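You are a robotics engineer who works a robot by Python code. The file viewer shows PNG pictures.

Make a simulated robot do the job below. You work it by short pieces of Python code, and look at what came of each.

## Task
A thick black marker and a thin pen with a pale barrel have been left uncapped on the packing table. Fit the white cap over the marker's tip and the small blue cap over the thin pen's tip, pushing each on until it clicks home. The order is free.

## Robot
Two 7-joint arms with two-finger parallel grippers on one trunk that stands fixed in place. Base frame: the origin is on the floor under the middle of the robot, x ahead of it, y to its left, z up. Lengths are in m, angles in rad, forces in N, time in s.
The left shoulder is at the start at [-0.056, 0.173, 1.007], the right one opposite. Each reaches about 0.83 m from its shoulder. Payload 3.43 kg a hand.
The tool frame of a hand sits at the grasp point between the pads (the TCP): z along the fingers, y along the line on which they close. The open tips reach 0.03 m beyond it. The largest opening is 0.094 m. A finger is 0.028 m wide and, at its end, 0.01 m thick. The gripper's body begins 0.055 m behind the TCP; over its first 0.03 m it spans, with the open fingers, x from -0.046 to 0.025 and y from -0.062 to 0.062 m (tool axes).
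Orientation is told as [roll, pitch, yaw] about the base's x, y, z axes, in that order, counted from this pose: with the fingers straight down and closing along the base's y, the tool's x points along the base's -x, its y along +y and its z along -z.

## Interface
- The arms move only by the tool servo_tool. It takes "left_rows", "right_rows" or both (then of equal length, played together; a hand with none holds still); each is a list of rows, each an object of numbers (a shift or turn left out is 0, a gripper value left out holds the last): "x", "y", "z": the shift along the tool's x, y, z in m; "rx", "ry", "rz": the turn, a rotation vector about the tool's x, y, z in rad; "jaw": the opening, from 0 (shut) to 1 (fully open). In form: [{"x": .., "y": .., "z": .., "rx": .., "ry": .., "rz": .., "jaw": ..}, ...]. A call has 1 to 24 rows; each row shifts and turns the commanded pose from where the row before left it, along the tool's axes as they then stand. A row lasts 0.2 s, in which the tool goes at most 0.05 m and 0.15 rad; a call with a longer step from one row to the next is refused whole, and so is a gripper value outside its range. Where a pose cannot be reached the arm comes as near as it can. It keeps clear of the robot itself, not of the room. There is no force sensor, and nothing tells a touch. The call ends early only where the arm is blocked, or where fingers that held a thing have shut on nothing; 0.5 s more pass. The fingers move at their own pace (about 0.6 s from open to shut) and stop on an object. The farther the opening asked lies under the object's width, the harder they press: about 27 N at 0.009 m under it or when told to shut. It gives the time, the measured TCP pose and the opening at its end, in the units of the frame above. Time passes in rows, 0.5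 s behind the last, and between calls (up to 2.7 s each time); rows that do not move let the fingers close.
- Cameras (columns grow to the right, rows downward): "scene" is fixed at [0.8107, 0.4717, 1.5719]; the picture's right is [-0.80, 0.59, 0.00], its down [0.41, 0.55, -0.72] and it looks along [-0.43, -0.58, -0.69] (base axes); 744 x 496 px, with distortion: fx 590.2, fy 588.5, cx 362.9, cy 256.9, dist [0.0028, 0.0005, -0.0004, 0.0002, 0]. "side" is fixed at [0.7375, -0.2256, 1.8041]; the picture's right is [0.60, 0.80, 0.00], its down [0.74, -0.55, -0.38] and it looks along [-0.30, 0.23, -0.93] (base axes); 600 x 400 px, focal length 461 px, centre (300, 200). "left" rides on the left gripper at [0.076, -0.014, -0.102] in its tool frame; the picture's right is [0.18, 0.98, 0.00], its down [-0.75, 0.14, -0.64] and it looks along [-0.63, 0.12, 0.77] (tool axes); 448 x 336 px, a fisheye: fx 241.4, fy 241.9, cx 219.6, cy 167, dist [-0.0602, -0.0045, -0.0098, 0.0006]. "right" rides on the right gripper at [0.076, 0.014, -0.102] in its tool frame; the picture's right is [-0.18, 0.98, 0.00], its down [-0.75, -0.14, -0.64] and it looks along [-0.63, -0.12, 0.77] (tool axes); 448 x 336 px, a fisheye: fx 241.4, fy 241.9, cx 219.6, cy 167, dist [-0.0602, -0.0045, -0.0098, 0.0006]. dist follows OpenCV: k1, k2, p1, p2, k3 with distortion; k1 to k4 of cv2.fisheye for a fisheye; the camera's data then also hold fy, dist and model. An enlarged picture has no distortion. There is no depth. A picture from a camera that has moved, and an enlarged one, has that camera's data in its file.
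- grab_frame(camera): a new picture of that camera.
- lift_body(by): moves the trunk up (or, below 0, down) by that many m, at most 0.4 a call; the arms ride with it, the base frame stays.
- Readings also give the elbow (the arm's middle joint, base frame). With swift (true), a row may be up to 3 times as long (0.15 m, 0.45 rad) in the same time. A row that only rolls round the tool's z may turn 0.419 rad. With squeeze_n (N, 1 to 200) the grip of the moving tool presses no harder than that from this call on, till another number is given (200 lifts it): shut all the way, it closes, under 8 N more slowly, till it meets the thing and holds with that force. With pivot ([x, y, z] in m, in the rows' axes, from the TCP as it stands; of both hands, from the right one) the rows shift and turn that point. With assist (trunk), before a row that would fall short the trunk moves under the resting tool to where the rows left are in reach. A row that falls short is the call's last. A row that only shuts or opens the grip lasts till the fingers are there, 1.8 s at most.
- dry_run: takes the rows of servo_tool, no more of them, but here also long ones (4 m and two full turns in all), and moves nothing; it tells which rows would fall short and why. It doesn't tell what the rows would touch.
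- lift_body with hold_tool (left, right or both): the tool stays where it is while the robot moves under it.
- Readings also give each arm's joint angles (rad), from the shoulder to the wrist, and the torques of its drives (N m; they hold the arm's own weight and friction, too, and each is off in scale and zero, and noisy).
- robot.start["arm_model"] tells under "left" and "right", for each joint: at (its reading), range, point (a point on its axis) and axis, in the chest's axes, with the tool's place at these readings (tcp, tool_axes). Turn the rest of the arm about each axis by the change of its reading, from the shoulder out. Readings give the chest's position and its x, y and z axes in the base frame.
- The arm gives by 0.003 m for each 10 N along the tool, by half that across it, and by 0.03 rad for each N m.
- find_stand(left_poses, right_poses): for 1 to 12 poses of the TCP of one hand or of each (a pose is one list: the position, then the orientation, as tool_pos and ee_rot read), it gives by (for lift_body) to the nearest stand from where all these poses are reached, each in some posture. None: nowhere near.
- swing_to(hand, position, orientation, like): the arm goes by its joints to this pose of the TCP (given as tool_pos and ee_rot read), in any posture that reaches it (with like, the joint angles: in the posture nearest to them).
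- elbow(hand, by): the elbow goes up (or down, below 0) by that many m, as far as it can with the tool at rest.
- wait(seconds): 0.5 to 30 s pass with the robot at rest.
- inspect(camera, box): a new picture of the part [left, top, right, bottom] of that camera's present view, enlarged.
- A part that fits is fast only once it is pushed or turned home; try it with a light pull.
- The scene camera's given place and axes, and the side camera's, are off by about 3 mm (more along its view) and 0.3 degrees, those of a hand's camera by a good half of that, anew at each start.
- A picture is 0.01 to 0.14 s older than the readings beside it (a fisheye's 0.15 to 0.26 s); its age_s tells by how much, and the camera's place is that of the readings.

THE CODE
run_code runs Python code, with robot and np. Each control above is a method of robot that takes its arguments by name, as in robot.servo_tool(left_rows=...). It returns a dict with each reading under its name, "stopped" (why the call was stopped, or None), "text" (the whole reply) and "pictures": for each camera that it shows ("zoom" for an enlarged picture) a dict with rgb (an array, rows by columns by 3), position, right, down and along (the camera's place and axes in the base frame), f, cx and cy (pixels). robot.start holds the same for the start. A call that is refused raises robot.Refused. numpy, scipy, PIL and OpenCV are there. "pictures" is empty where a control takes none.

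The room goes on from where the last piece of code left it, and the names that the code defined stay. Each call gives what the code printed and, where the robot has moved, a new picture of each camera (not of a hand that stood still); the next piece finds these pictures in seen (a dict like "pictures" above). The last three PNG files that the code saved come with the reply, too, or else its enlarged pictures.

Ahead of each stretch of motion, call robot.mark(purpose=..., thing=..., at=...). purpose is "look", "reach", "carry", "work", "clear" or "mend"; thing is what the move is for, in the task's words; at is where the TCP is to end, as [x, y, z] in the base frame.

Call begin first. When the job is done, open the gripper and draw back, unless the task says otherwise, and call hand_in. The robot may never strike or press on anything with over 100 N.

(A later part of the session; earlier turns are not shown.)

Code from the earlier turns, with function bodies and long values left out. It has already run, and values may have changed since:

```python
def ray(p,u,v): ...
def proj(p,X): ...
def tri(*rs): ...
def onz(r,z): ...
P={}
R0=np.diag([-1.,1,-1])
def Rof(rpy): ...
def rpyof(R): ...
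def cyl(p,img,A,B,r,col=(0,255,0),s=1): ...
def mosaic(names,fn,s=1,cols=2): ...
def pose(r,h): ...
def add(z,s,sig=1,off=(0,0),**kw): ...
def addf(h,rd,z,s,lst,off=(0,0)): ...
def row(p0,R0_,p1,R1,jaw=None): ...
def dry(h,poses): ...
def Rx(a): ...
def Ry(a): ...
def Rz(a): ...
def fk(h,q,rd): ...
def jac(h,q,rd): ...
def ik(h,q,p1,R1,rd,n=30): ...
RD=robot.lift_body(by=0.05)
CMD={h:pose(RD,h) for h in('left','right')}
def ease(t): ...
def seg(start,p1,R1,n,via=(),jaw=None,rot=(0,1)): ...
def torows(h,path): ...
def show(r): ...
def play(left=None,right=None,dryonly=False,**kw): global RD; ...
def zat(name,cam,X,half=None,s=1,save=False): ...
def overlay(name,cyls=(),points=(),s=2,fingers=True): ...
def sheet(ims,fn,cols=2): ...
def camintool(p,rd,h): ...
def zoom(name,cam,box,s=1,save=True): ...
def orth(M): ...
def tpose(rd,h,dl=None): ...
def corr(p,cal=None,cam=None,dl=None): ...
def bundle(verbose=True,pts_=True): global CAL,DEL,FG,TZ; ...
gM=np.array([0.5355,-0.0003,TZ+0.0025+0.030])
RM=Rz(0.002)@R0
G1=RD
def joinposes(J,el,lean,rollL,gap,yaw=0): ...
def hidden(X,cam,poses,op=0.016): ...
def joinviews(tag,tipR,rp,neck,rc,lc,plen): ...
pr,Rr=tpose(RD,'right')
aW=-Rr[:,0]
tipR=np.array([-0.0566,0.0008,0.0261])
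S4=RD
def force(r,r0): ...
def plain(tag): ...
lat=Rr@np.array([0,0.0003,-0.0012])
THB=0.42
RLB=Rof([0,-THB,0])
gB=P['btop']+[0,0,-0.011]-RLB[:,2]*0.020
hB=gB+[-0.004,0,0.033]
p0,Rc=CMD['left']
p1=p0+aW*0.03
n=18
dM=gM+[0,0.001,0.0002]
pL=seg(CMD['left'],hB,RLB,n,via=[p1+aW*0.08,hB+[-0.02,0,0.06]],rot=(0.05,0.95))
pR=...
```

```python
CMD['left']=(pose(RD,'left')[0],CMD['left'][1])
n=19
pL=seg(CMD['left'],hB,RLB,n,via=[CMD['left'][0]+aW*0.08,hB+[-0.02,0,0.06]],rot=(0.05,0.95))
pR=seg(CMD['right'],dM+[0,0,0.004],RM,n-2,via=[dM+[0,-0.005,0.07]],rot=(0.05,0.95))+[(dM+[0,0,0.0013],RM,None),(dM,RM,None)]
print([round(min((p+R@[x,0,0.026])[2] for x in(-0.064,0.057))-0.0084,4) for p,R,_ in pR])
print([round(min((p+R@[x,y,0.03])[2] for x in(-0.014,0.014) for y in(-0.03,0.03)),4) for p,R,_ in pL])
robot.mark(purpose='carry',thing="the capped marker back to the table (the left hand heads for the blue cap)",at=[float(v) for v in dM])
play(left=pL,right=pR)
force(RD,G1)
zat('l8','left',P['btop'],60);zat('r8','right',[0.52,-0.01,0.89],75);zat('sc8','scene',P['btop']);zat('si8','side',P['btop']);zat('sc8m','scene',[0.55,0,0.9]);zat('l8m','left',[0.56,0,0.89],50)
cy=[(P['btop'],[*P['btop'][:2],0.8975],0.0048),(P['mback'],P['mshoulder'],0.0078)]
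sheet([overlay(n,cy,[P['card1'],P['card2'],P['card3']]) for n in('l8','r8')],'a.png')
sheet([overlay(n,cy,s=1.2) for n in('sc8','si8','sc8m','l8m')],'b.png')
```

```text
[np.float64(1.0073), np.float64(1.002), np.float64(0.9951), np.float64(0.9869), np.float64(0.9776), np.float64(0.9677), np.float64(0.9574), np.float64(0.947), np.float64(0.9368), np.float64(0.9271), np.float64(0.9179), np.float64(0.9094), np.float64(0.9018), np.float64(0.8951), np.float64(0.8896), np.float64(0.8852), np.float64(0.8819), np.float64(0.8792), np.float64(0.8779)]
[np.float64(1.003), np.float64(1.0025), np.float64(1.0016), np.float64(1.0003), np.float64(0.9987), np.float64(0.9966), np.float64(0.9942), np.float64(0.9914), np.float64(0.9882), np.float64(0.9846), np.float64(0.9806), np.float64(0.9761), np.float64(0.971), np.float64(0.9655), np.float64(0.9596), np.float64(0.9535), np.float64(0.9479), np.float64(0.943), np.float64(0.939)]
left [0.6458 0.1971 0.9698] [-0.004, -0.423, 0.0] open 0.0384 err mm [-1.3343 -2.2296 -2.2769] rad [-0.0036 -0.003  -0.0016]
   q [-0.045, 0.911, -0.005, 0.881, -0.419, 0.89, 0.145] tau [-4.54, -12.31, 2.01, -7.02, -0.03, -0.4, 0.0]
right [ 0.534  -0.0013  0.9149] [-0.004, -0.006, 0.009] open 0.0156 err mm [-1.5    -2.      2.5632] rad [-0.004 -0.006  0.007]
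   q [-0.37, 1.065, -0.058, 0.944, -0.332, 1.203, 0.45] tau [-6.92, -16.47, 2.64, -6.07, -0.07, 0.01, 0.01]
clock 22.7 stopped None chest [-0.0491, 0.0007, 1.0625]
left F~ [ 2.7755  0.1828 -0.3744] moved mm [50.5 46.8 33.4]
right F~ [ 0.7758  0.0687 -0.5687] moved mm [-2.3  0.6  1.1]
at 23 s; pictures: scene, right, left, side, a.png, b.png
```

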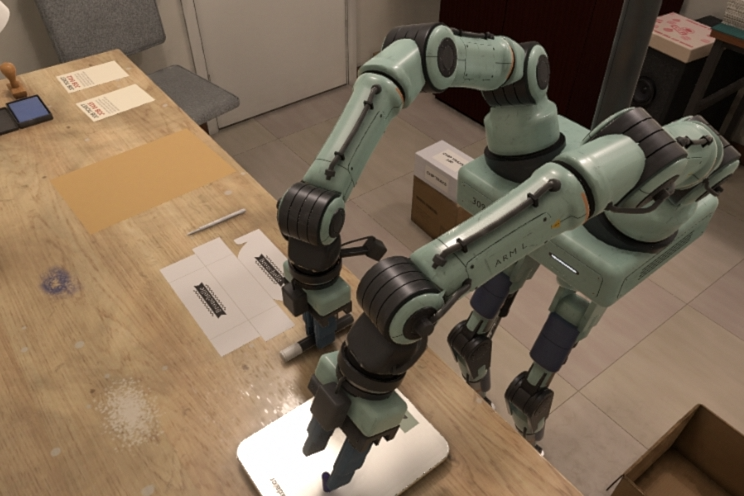

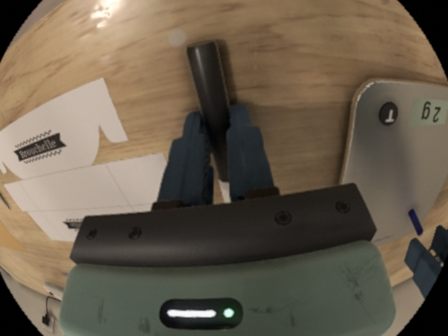

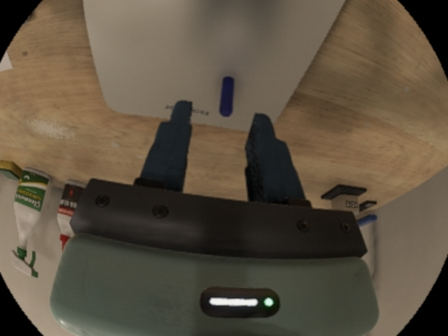

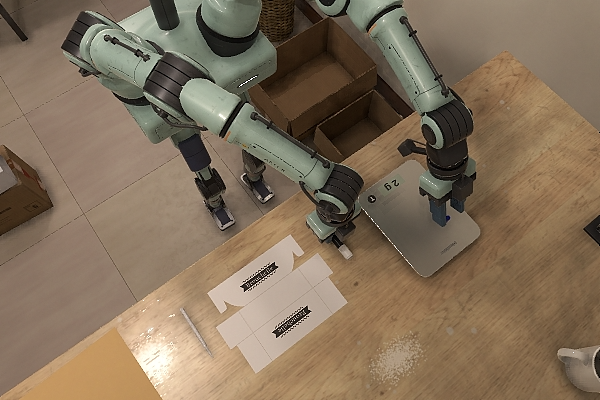

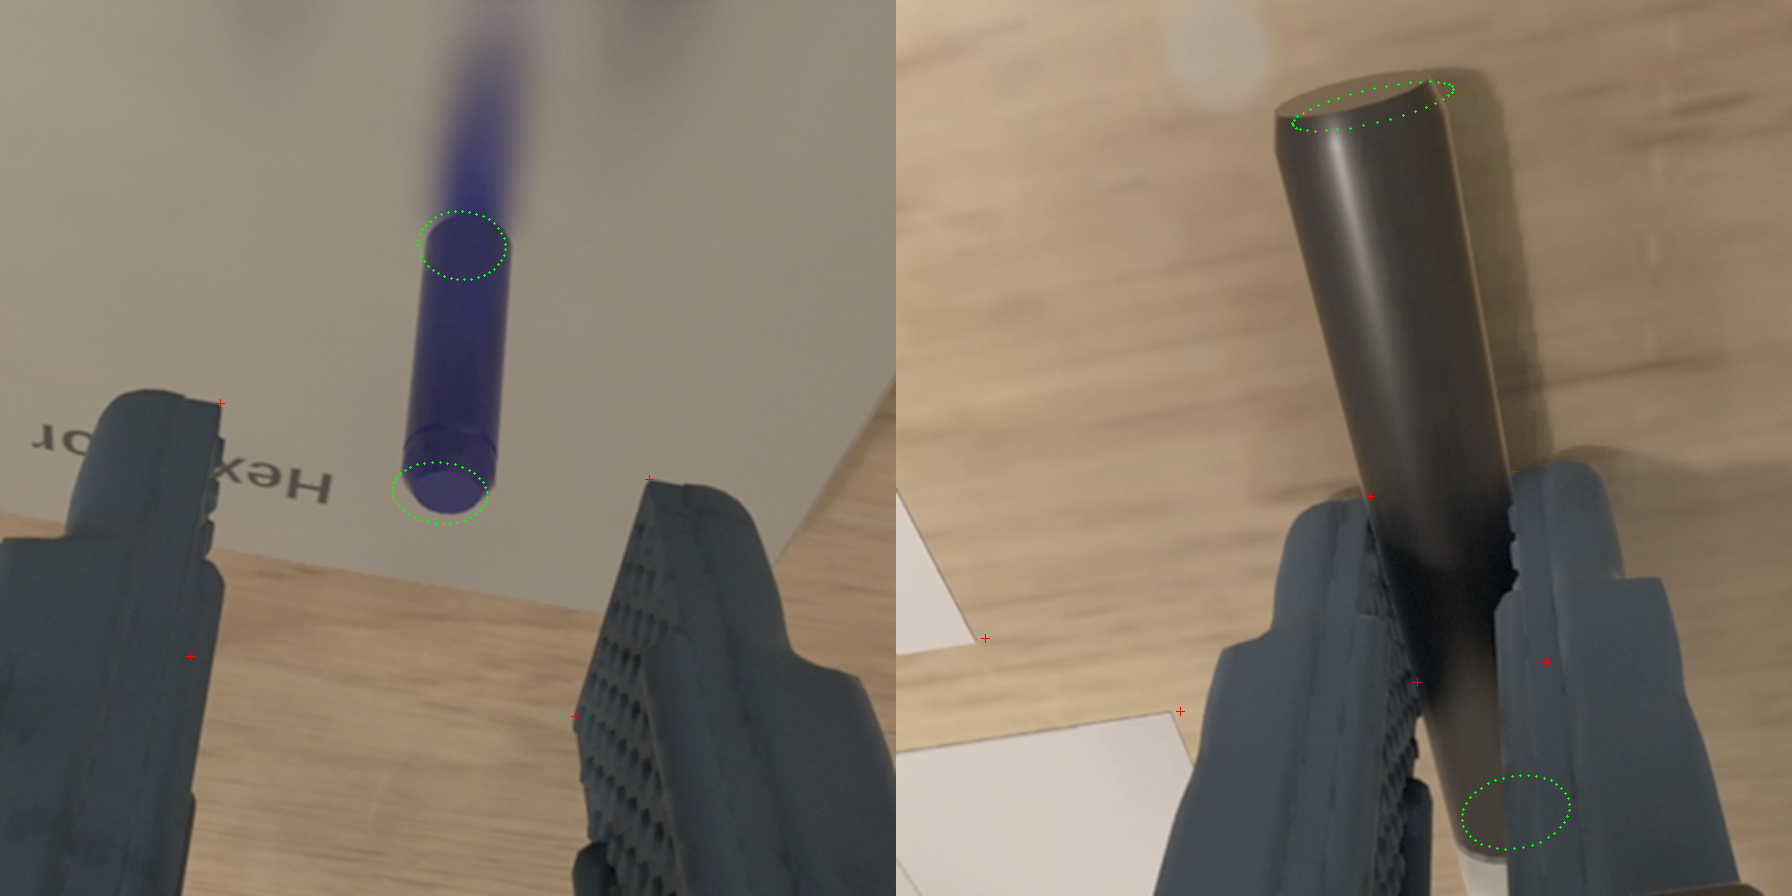

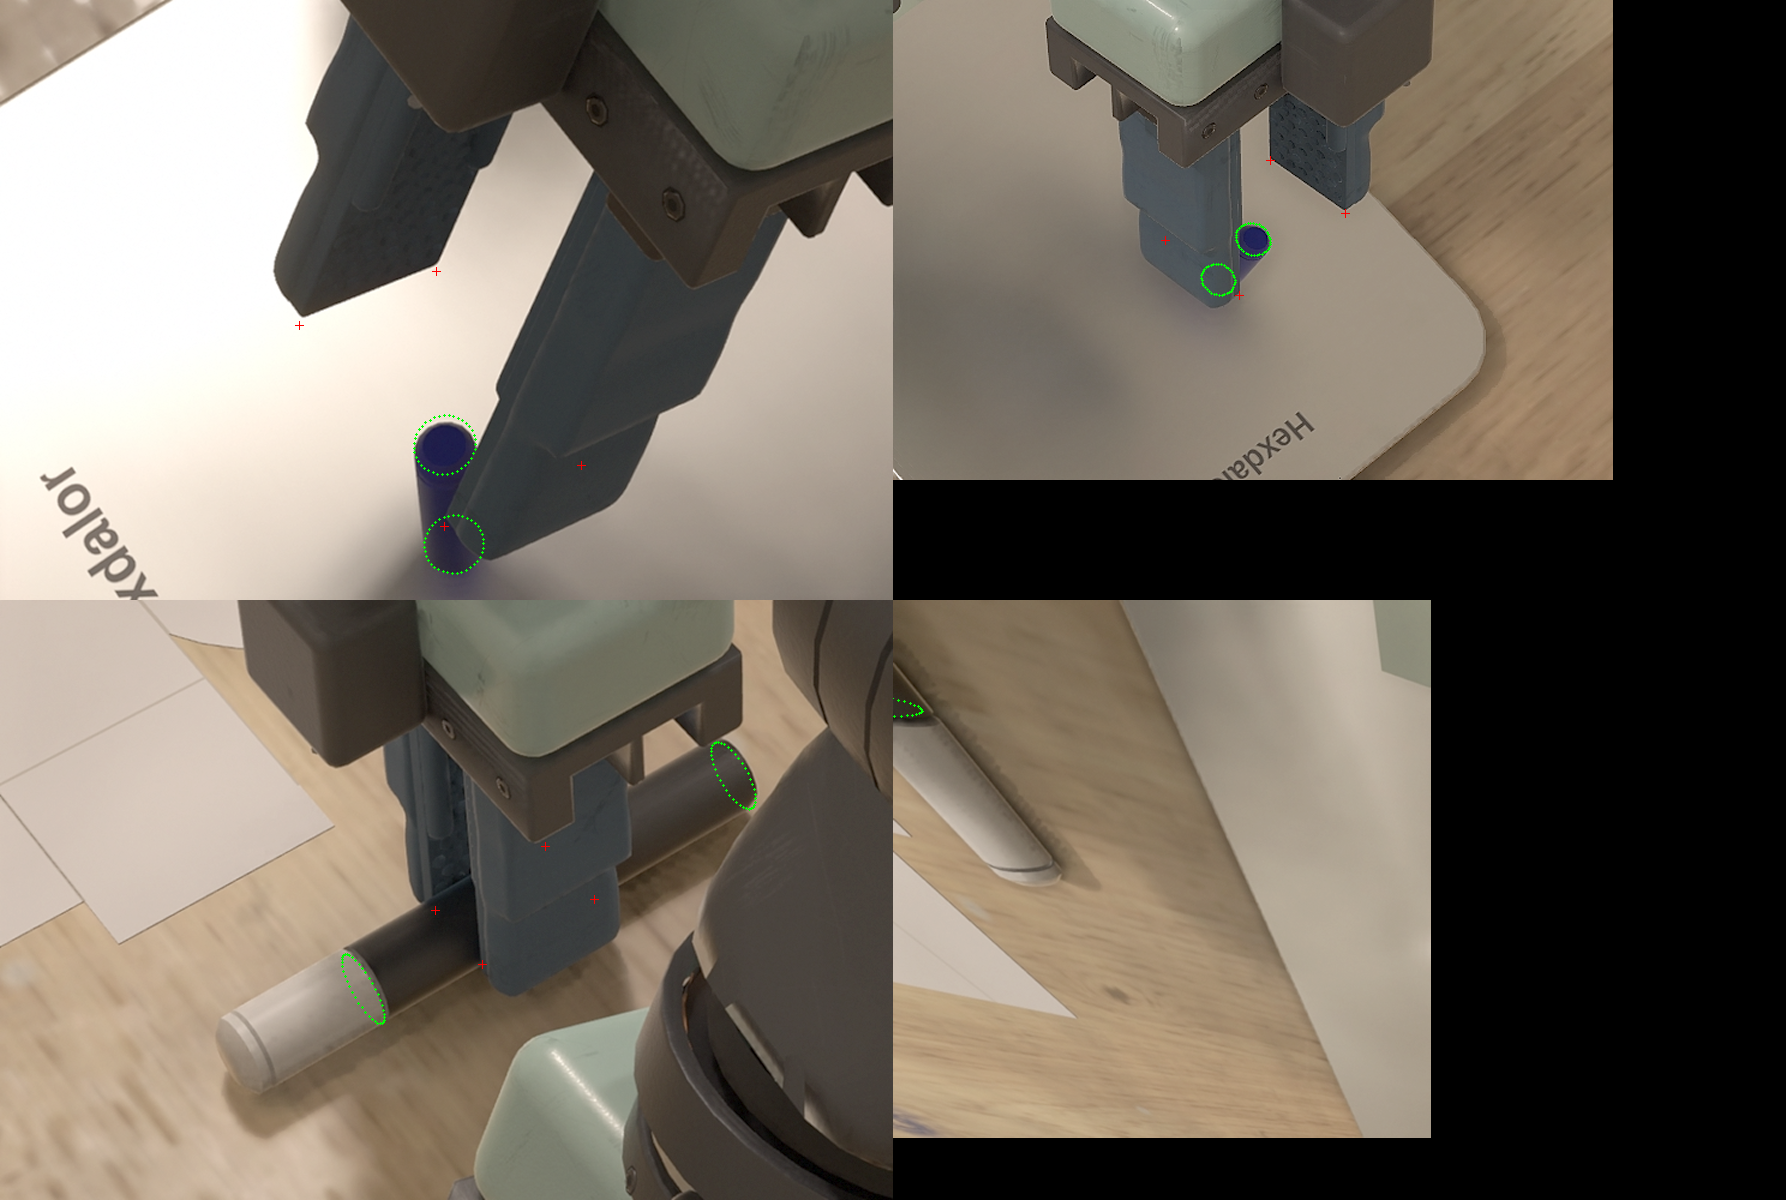

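```python
S8=RD
add('l8',2,btop=(448,492.5));add('sc8',1.2,btop=(445,445));add('si8',1.2,off=(893,0),btop=(1254,239))
add('r8',2,off=(896,0),card3=(977,643),card1=(1171,711));add('sc8m',1.2,off=(0,600),card1=(334,826))
addf('left',S8,'l8',2,[(1,-1,221,404),(1,1,649,481),(-1,1,573,719)])
addf('left',S8,'sc8',1.2,[(-1,-1,303,317),(1,-1,438,264)])
addf('left',S8,'si8',1.2,[(-1,1,1346,210),(1,1,1269,157)],(893,0))
bundle(pts_=False);print(P['btop'],P['ptip'],P['pback'],P['psh'])
print(tpose(RD,'left')[0],tpose(RD,'right')[0])
```

```text
mback si_mark [0.843  2.0773]
d3 l_cap [-2.7272 -0.9184]
d3 si_disp [ 1.0391 -2.7744]
s3 l3 [0.1309 2.2083]
s3 si3 [-3.7352  0.8696]
right -1 1 r_f2 [-0.883  -8.7208]
left -1 1 l1 [ 0.3007 -3.6324]
left 1 -1 si3 [ 3.4239 -0.7346]
left -1 -1 si3 [ 3.2273 -1.583 ]
scene [-0.0003  0.0048  0.0002 -0.0011  0.0046  0.0056]
side [-0.0011 -0.0006 -0.001  -0.0014 -0.0033  0.0007]
left [-0.0007  0.0017 -0.0043  0.0005 -0.0001 -0.0019]
right [ 0.0002  0.0001 -0.0005  0.0008 -0.0023  0.0007]
(0.0, 'left') [-0.0003 -0.0009 -0.      0.0003  0.0004  0.0005]
(0.0, 'right') [-0.0001 -0.0004 -0.0001 -0.0004  0.0009  0.0004]
(4.3, 'left') [-0.0001  0.0006 -0.0003  0.0009  0.0011 -0.001 ]
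(4.3, 'right') [ 0.0007  0.0004  0.0004  0.0007 -0.0006 -0.0021]
(11.0, 'left') [ 0.0005  0.0002 -0.0008  0.     -0.0001  0.0014]
(11.0, 'right') [-0.0002 -0.0005  0.0006 -0.     -0.0001 -0.0001]
(22.7, 'left') [-0.0005 -0.0004  0.0007 -0.0003 -0.0001 -0.0003]
(22.7, 'right') [-0.      0.001  -0.0003  0.0005 -0.0001 -0.0001]
finger,table [0.0137 0.0296 0.0009 0.8799] [0.0001 0.0004 0.0001 0.0006] cost 69.7942858787427
[0.6596 0.1995 0.9316] [ 0.5957 -0.3307  0.8828] [ 0.4793 -0.3295  0.8842] [ 0.5693 -0.3306  0.8838]
[0.6453 0.1967 0.9705] [ 0.534  -0.0003  0.9146]
at 23 s; pictures: none, as the robot has not moved
```

```python
for h in CMD: CMD[h]=tpose(RD,h)
p0,Rc=CMD['right']
robot.mark(purpose='clear',thing="let go of the capped marker",at=[float(v) for v in p0])
play(right=[(p0,Rc,0.21),(p0,Rc,0.36)])
gB=P['btop']+[0,0,-0.011]-RLB[:,2]*0.020
RP=Rz(-0.011)@R0
gP=np.array([0.540,-0.3302,TZ+0.0008+FG[1]]);hP=gP+[0,0,0.018]
n=14
pR=seg(CMD['right'],hP,RP,n,via=[p0+[0,0,0.09],p0+[0,-0.03,0.06],hP+[0,0.02,0.07]])
pL=[(*CMD['left'],None)]*(n-6)+seg(CMD['left'],gB,RLB,6,jaw=(0.4,0.27))
robot.mark(purpose='reach',thing="the thin pen (right hand) and the small blue cap (left hand)",at=[float(v) for v in gP])
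play(left=pL,right=pR)
zat('l9','left',P['btop']-[0,0,0.012],45);zat('r9','right',[0.535,-0.32,0.885],80);zat('sc9','scene',P['btop']);zat('si9','side',P['btop']);zat('sc9p','scene',[0.55,-0.32,0.89]);zat('si9p','side',[0.55,-0.32,0.89])
cy=[(P['btop'],[*P['btop'][:2],0.8975],0.0047),(P['pback'],P['psh'],0.004)]
pp=[P['card4'],P['card5'],P['card6'],P['ptip']]
sheet([overlay(n,cy,pp) for n in('l9','r9')],'a.png')
sheet([overlay(n,cy,pp,s=1.2) for n in('sc9','si9','sc9p','si9p')],'b.png')
```

```text
left [0.6459 0.1972 0.97  ] [-0.005, -0.424, 0.0] open 0.0384 err mm [ 0.589   0.508  -0.4599] rad [-0.0007 -0.0009 -0.0001]
   q [-0.044, 0.911, -0.003, 0.881, -0.419, 0.888, 0.145] tau [-4.6, -12.59, 1.89, -6.73, -0.05, -0.45, 0.03]
right [ 0.5361 -0.0001  0.9141] [-0.004, -0.004, 0.009] open 0.0336 err mm [ 2.1081  0.201  -0.5329] rad [-0.0005  0.0021  0.0001]
   q [-0.37, 1.068, -0.058, 0.935, -0.332, 1.206, 0.45] tau [-7.25, -16.51, 2.53, -5.91, -0.08, -0.07, 0.05]
clock 23.6 stopped None chest [-0.0491, 0.0007, 1.0625]
left [0.6514 0.2013 0.94  ] [-0.001, -0.414, 0.0] open 0.0254 err mm [0.001  1.7512 1.1276] rad [-0.0009  0.006  -0.0004]
   q [-0.023, 0.974, -0.009, 0.853, -0.417, 0.855, 0.136] tau [-4.65, -12.69, 1.93, -6.94, -0.04, -0.49, 0.01]
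right [ 0.5426 -0.3301  0.9275] [0.004, 0.001, -0.015] open 0.0336 err mm [ 2.6     0.1    -0.7438] rad [ 0.004   0.0009 -0.004 ]
   q [0.161, 0.866, -0.08, 0.904, -0.276, 1.243, -0.133] tau [-6.18, -16.56, 2.16, -6.14, -0.12, -0.16, 0.05]
clock 26.9 stopped None chest [-0.0491, 0.0006, 1.0625]
at 27 s; pictures: scene, right, left, side, a.png, b.png
```

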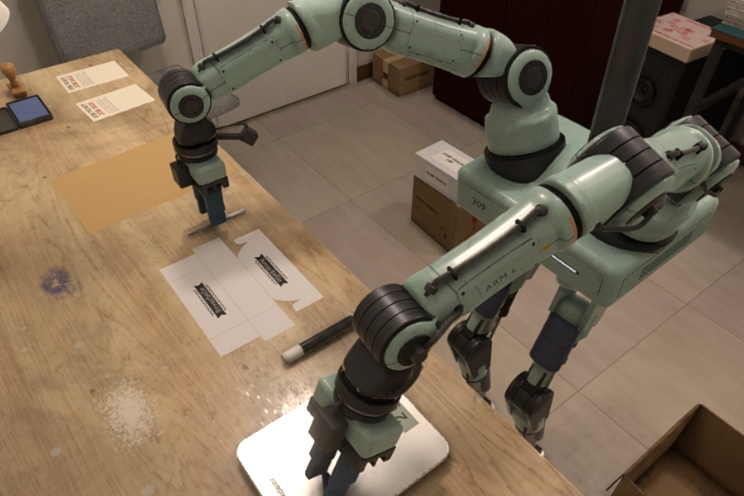

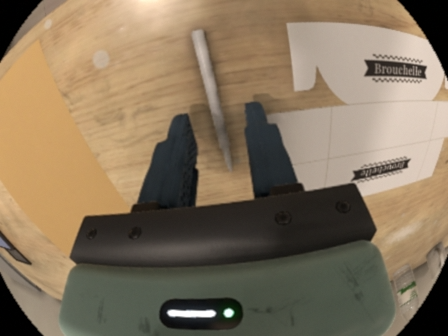

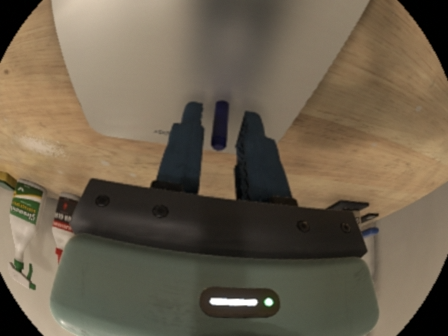

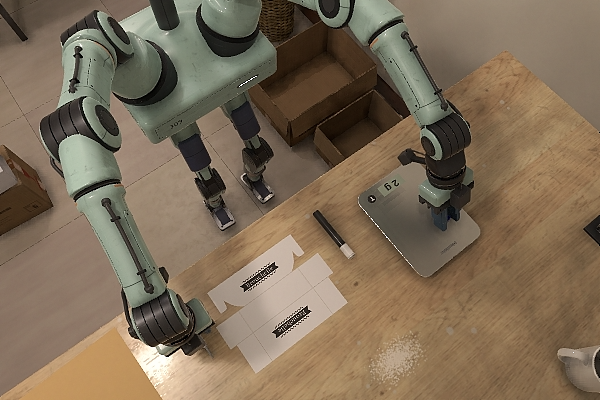

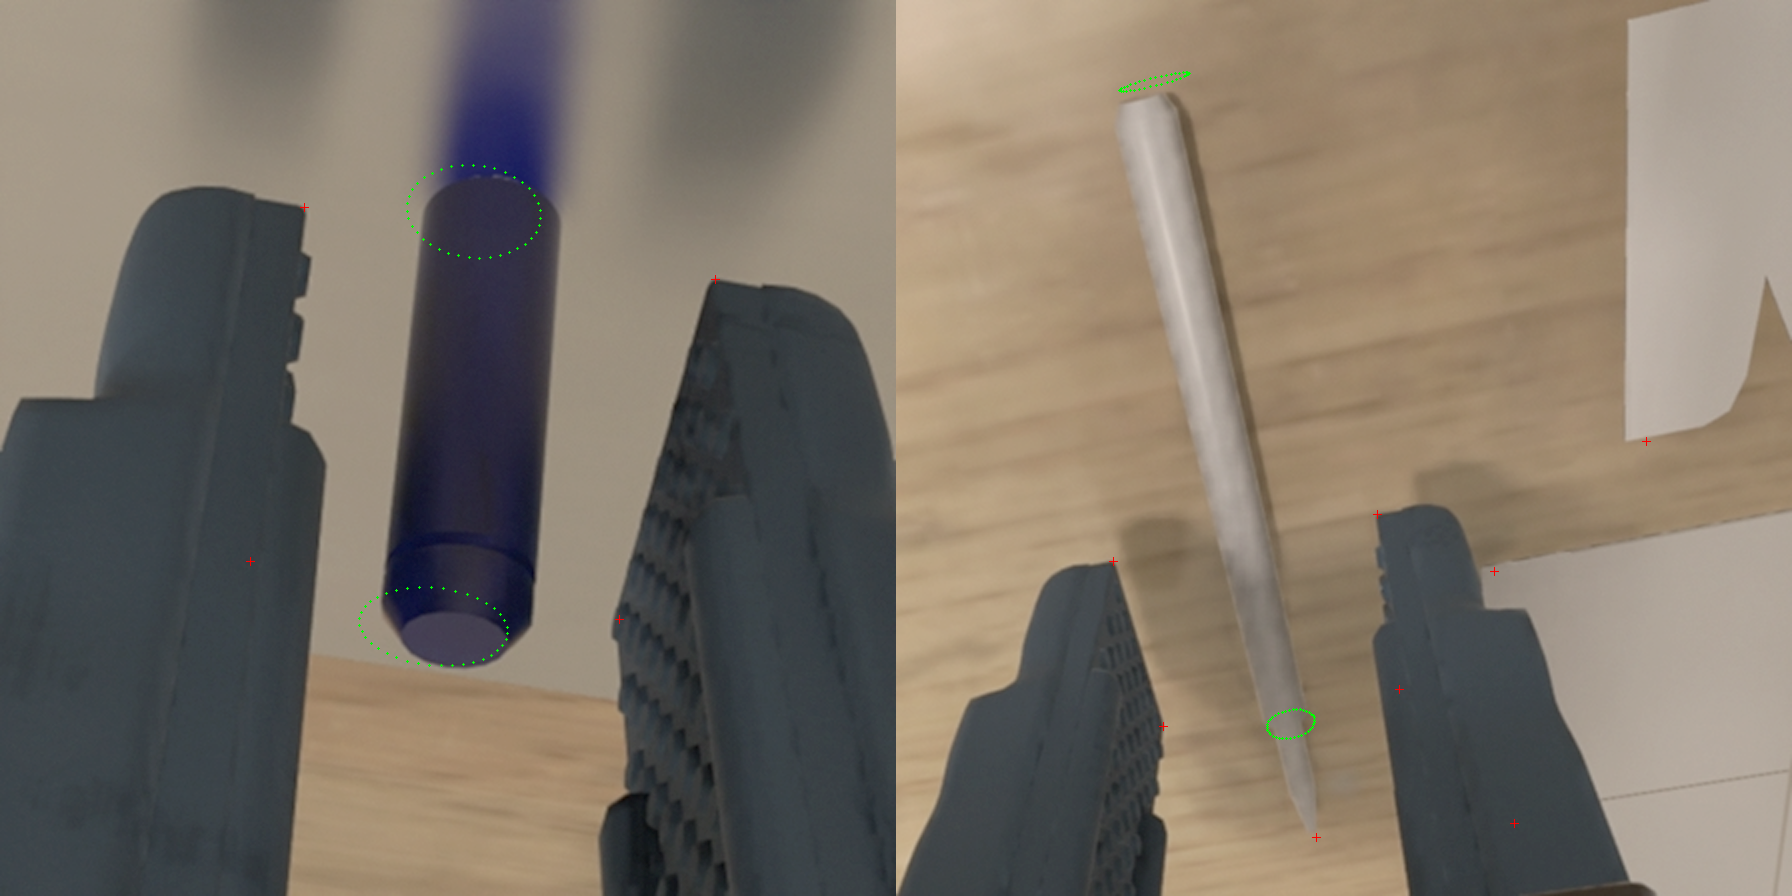

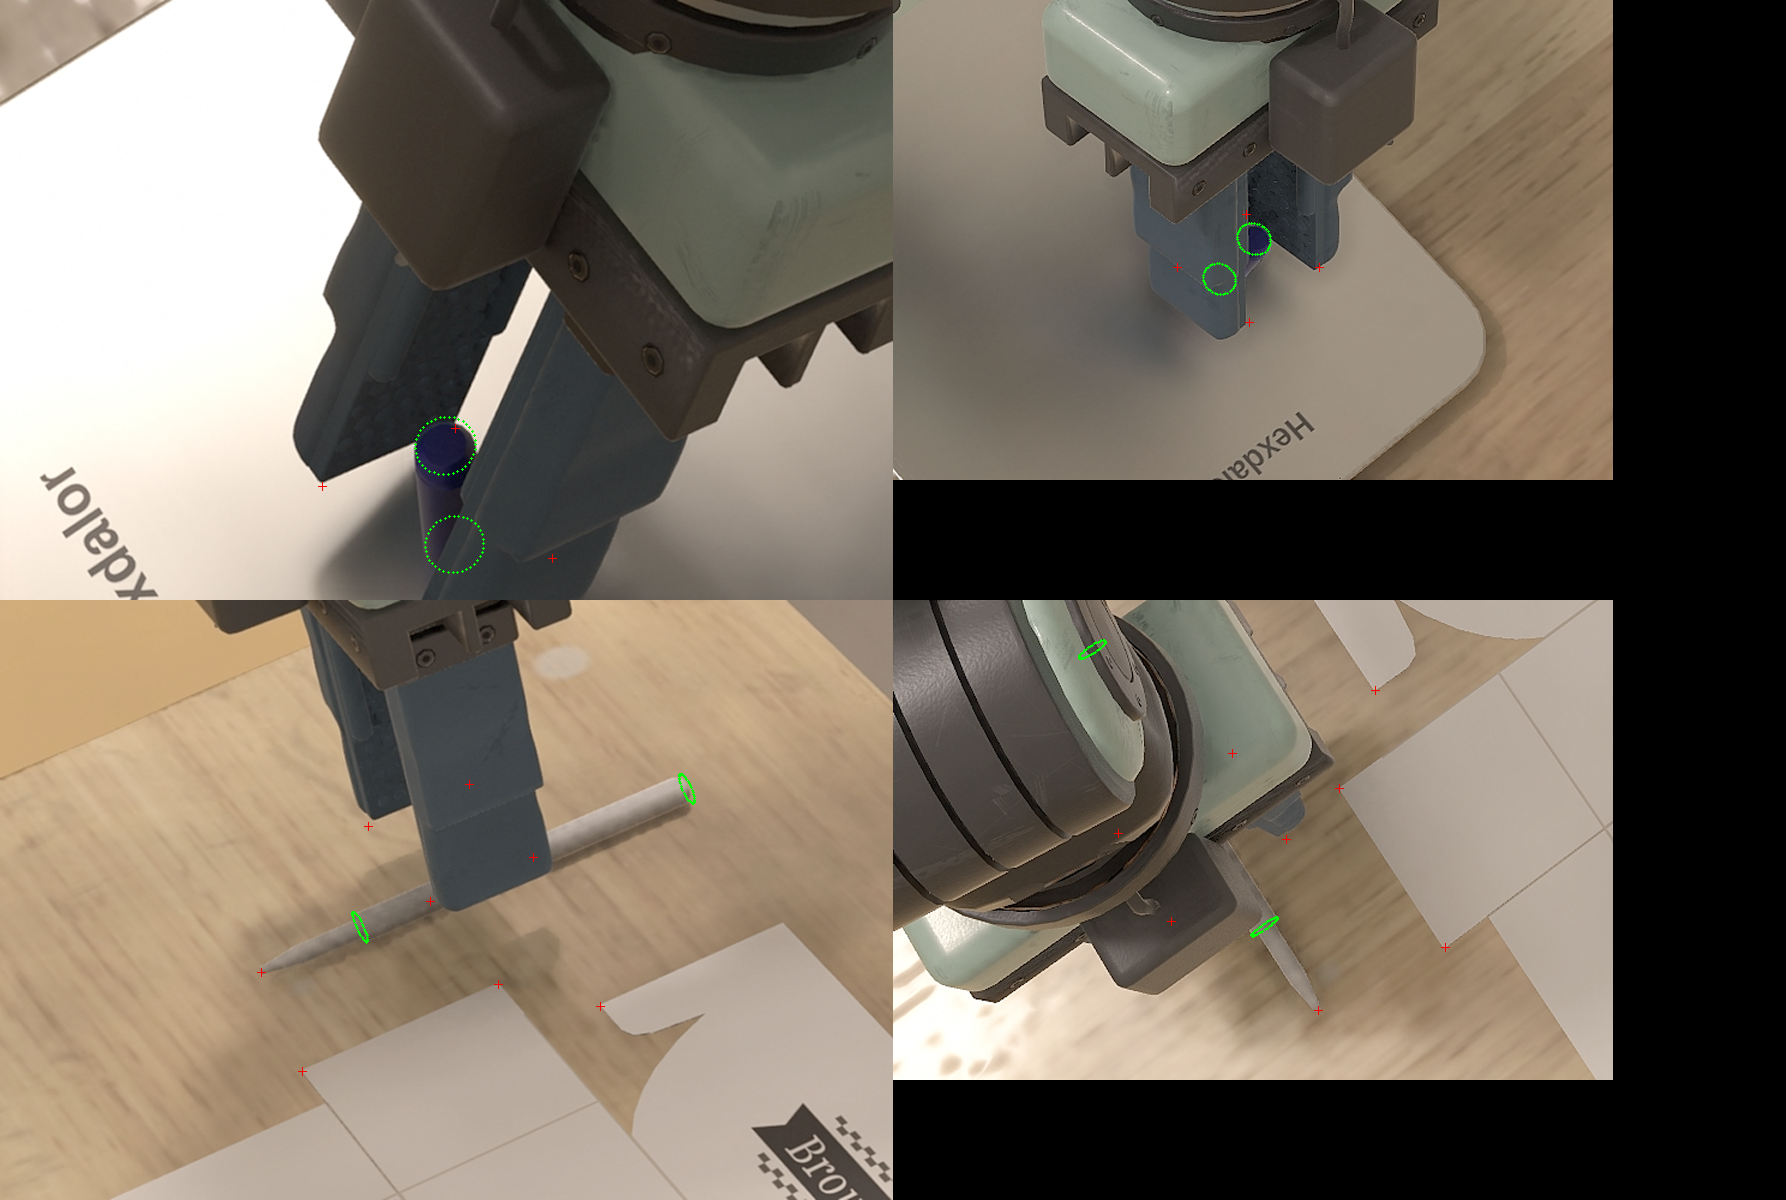

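```python
S9=RD
add('l9',2,btop=(454,639));add('r9',2,off=(896,0),card6=(1626,441),ptip=(1311,832),pback=(1143,97))
addf('left',S9,'l9',2,[(1,-1,305,208),(1,1,714,280)]);addf('right',S9,'r9',2,[(1,-1,1114,561),(1,1,1377,515),(-1,-1,1163,727)],(896,0))
addf('left',S9,'sc9',1.2,[(-1,-1,323,483)]);addf('left',S9,'si9',1.2,[(-1,1,1316,270)],(893,0))
addf('right',S9,'sc9p',1.2,[(-1,-1,374,820)],(0,600))
bundle(pts_=False);print(P['btop'],P['ptip'],P['pback'],P['psh'])
pl,Rl=tpose(RD,'left');pr,Rr=tpose(RD,'right');print(pl,pr,rpyof(Rr))
print(Rl.T@(P['btop']-pl),[Rr.T@(P[k]-pr) for k in('ptip','psh','pback','card6')])
```

```text
mback si_mark [0.8758 2.1641]
pback sc_pen [-2.3798 -0.2192]
d3 l_cap [-2.6986 -0.9184]
d3 si_disp [ 1.1352 -2.6988]
s3 l3 [0.1717 2.2715]
s3 si3 [-3.7135  0.8434]
right -1 1 r_f2 [-1.1549 -9.1183]
left -1 1 l1 [ 0.4248 -3.6969]
right -1 -1 sc1m [-0.8013 -2.0968]
left 1 -1 si3 [ 3.5163 -0.7315]
left -1 -1 si3 [ 3.1159 -1.5462]
left -1 -1 sc9 [-3.2366 -1.7147]
scene [ 0.0004  0.004  -0.0008 -0.0022  0.0035  0.0053]
side [-0.001  -0.0009 -0.0025 -0.002  -0.0035 -0.0004]
left [-0.0008  0.0017 -0.0044  0.0005  0.0005 -0.0017]
right [ 0.0001  0.0001 -0.0007  0.0007 -0.0019  0.0011]
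(0.0, 'left') [-0.0005 -0.0009  0.0001  0.      0.0002  0.0007]
(0.0, 'right') [-0.0001 -0.0007 -0.0001 -0.0006  0.0012  0.0008]
(4.3, 'left') [ 0.      0.0007 -0.0005  0.0009  0.0012 -0.0009]
(4.3, 'right') [ 0.0009  0.0003  0.0001  0.0008 -0.0007 -0.0014]
(11.0, 'left') [ 0.0006  0.0002 -0.0009  0.0001 -0.0001  0.0015]
(11.0, 'right') [-0.0001 -0.0006  0.0005 -0.     -0.0001 -0.0001]
(22.7, 'left') [-0.0003 -0.0001  0.0006 -0.0001 -0.0001 -0.0002]
(22.7, 'right') [-0.      0.0011 -0.0003  0.0005 -0.0001 -0.0001]
(26.9, 'left') [ 0.     -0.0008 -0.0006  0.0004  0.0002  0.0001]
(26.9, 'right') [-0.0004  0.0008  0.0017  0.0005 -0.0003 -0.0011]
finger,table [0.0137 0.0296 0.0009 0.8792] [0.0001 0.0004 0.0001 0.0006] cost 82.42246633100112
[0.6598 0.2    0.9315] [ 0.5963 -0.3313  0.8821] [ 0.4802 -0.3303  0.8837] [ 0.5699 -0.3314  0.883 ]
[0.6514 0.2005 0.9394] [ 0.5422 -0.3293  0.9292] [ 0.0045  0.0007 -0.0161]
[-0.0045 -0.0005  0.0106] [array([-0.0542, -0.0014,  0.047 ]), array([-0.0278, -0.0019,  0.0461]), array([ 0.062 , -0.0023,  0.0455]), array([0.0083, 0.0548, 0.0503])]
at 27 s; pictures: none, as the robot has not moved
```

```python
for h in CMD: CMD[h]=tpose(RD,h)
RP=Rz(-0.009)@R0;gP=np.array([0.541,-0.3311,0.9097])
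robot.mark(purpose='reach',thing="the thin pen (right hand) and the small blue cap (left hand)",at=[float(v) for v in gP])
play(right=seg(CMD['right'],gP,RP,5,jaw=(0.36,0.18)),left=[(*CMD['left'],j) for j in(0.27,0.27,0.27,0.22,0.17)])
force(RD,S9)
zat('l10','left',P['btop']-[0,0,0.012],45);zat('r10','right',[0.53,-0.315,0.885],85);zat('sc10p','scene',[0.55,-0.32,0.89]);zat('si10p','side',[0.55,-0.32,0.89])
cy=[(P['btop'],[*P['btop'][:2],0.8975],0.0047),(P['pback'],P['psh'],0.004)];pp=[P['card4'],P['card5'],P['card6'],P['ptip']]
sheet([overlay(n,cy,pp) for n in('l10','r10')],'a.png')
sheet([overlay(n,cy,pp,s=2) for n in('sc10p',)],'b.png')
```

```text
left [0.6509 0.2016 0.9405] [0.001, -0.416, 0.0] open 0.0158 err mm [-0.5104  1.1448  1.1078] rad [ 0.0014 -0.0022  0.0007]
   q [-0.023, 0.972, -0.009, 0.855, -0.417, 0.853, 0.136] tau [-4.51, -13.03, 1.65, -6.39, -0.09, -0.55, 0.05]
right [ 0.5419 -0.3322  0.909 ] [0.003, -0.001, -0.005] open 0.0166 err mm [ 0.9 -1.1 -0.7] rad [ 0.003 -0.001  0.004]
   q [0.173, 0.881, -0.08, 0.93, -0.279, 1.196, -0.141] tau [-4.63, -12.72, 1.22, -3.43, -0.21, -0.1, 0.09]
clock 28.1 stopped None chest [-0.0495, 0.0012, 1.0626]
left F~ [-1.7691  0.31    0.4871] moved mm [-0.5  0.3  0.5]
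right F~ [-1.8696 -0.0947 -6.9569] moved mm [ -0.7  -2.1 -18.5]
at 28 s; pictures: scene, right, left, side, a.png, b.png
```

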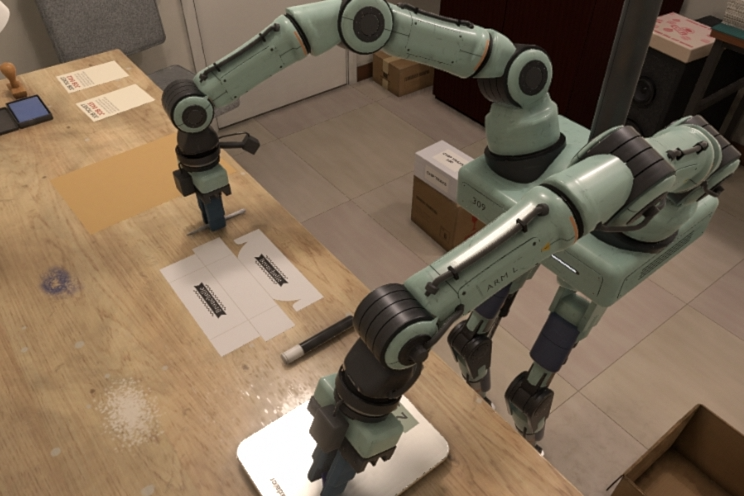

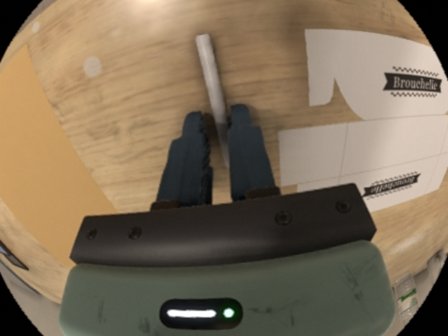

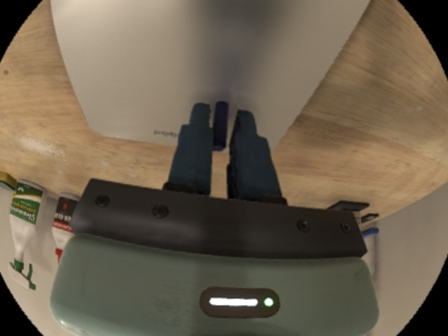

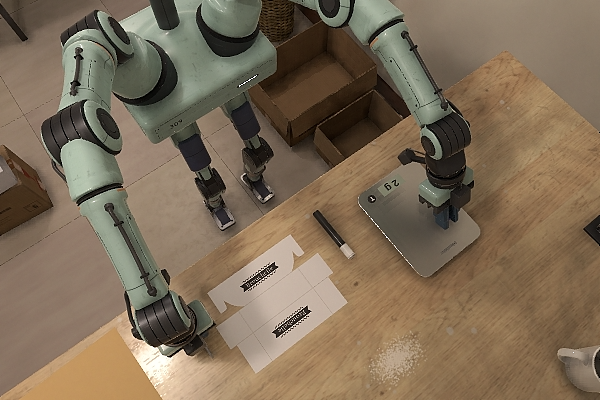

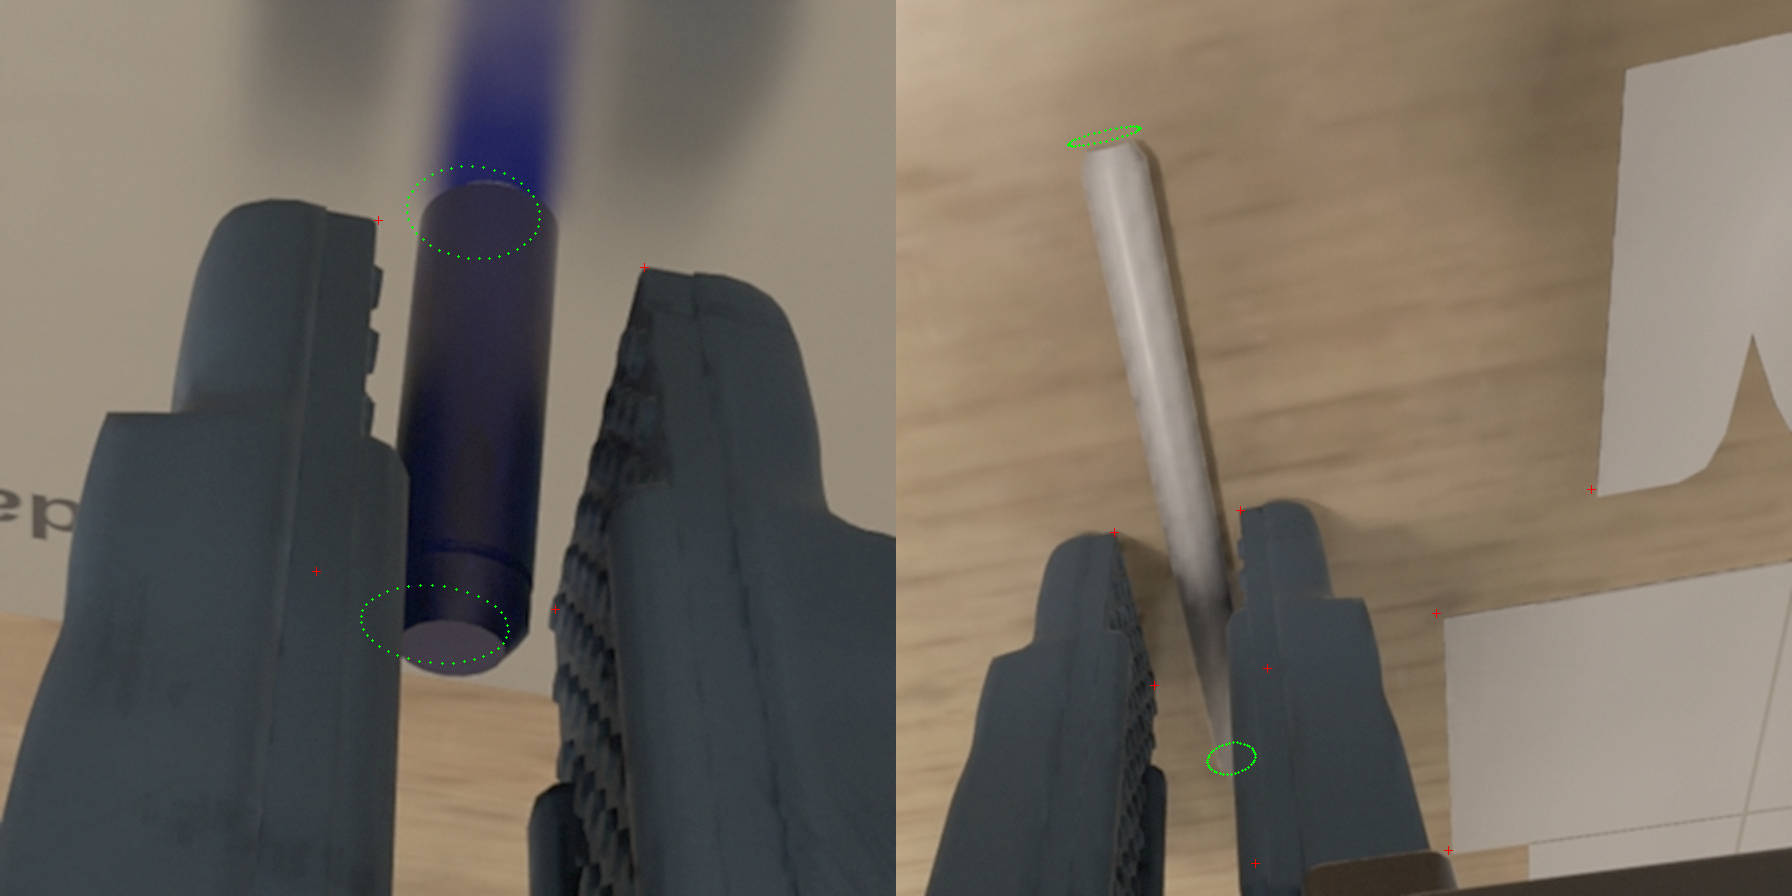

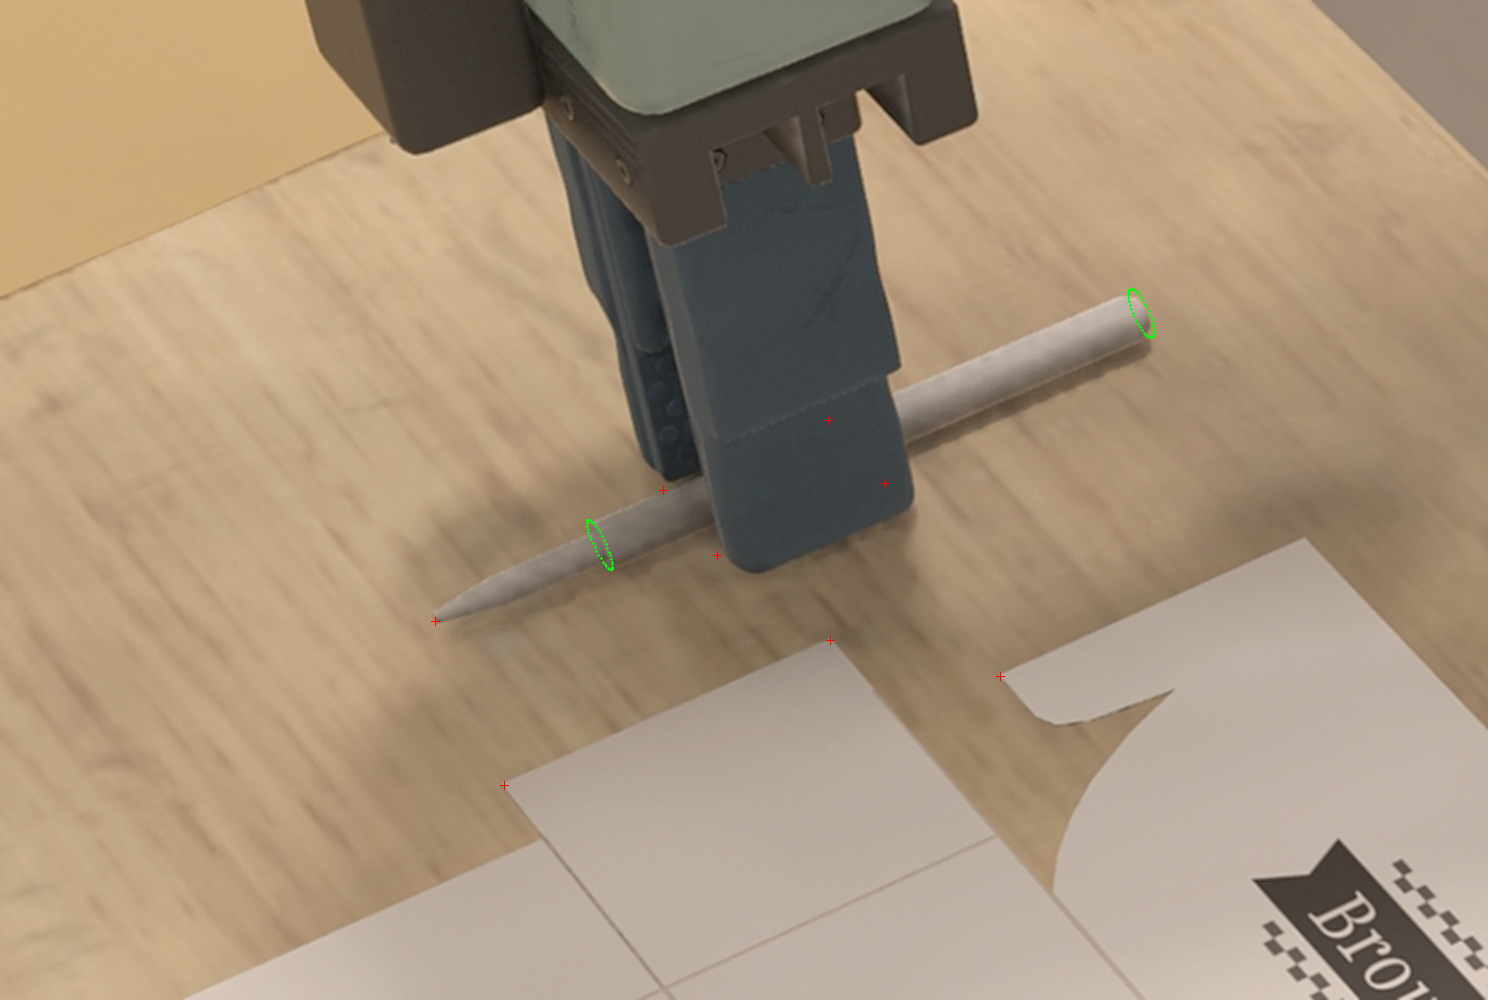

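```python
p1=gP+[0,0.0015,0.0014]
play(right=[(p1,RP,None),(p1,RP,0)],left=[(*CMD['left'],None),(*CMD['left'],0)])
force(RD,S9)
zat('l11','left',P['btop']-[0,0,0.012],45);zat('r11','right',[0.53,-0.315,0.885],85);zat('sc11p','scene',[0.55,-0.32,0.89]);zat('sc11','scene',P['btop'])
sheet([overlay(n,cy,pp) for n in('l11','r11')],'a.png')
sheet([overlay(n,cy,pp,s=1.3) for n in('sc11p','sc11')],'b.png')
```

```text
left [0.6515 0.2011 0.94  ] [0.001, -0.416, 0.0] open 0.0088 err mm [0.0896 0.6448 0.6078] rad [ 0.0014 -0.0022  0.0007]
   q [-0.023, 0.974, -0.009, 0.852, -0.417, 0.855, 0.136] tau [-4.67, -12.59, 1.86, -6.96, -0.06, -0.44, 0.04]
right [ 0.5403 -0.3314  0.9106] [0.002, -0.001, -0.005] open 0.0065 err mm [-0.7 -1.8 -0.5] rad [ 0.002 -0.001  0.004]
   q [0.169, 0.874, -0.084, 0.944, -0.281, 1.189, -0.136] tau [-5.56, -13.59, 1.84, -3.6, -0.02, 0.21, 0.06]
clock 28.8 stopped None chest [-0.0492, 0.0009, 1.0625]
left F~ [ 0.0713  0.0025 -0.1268] moved mm [ 0.1 -0.2  0. ]
right F~ [-3.0543  1.3255 -4.6349] moved mm [ -2.3  -1.3 -16.9]
at 29 s; pictures: scene, right, left, side, a.png, b.png
```

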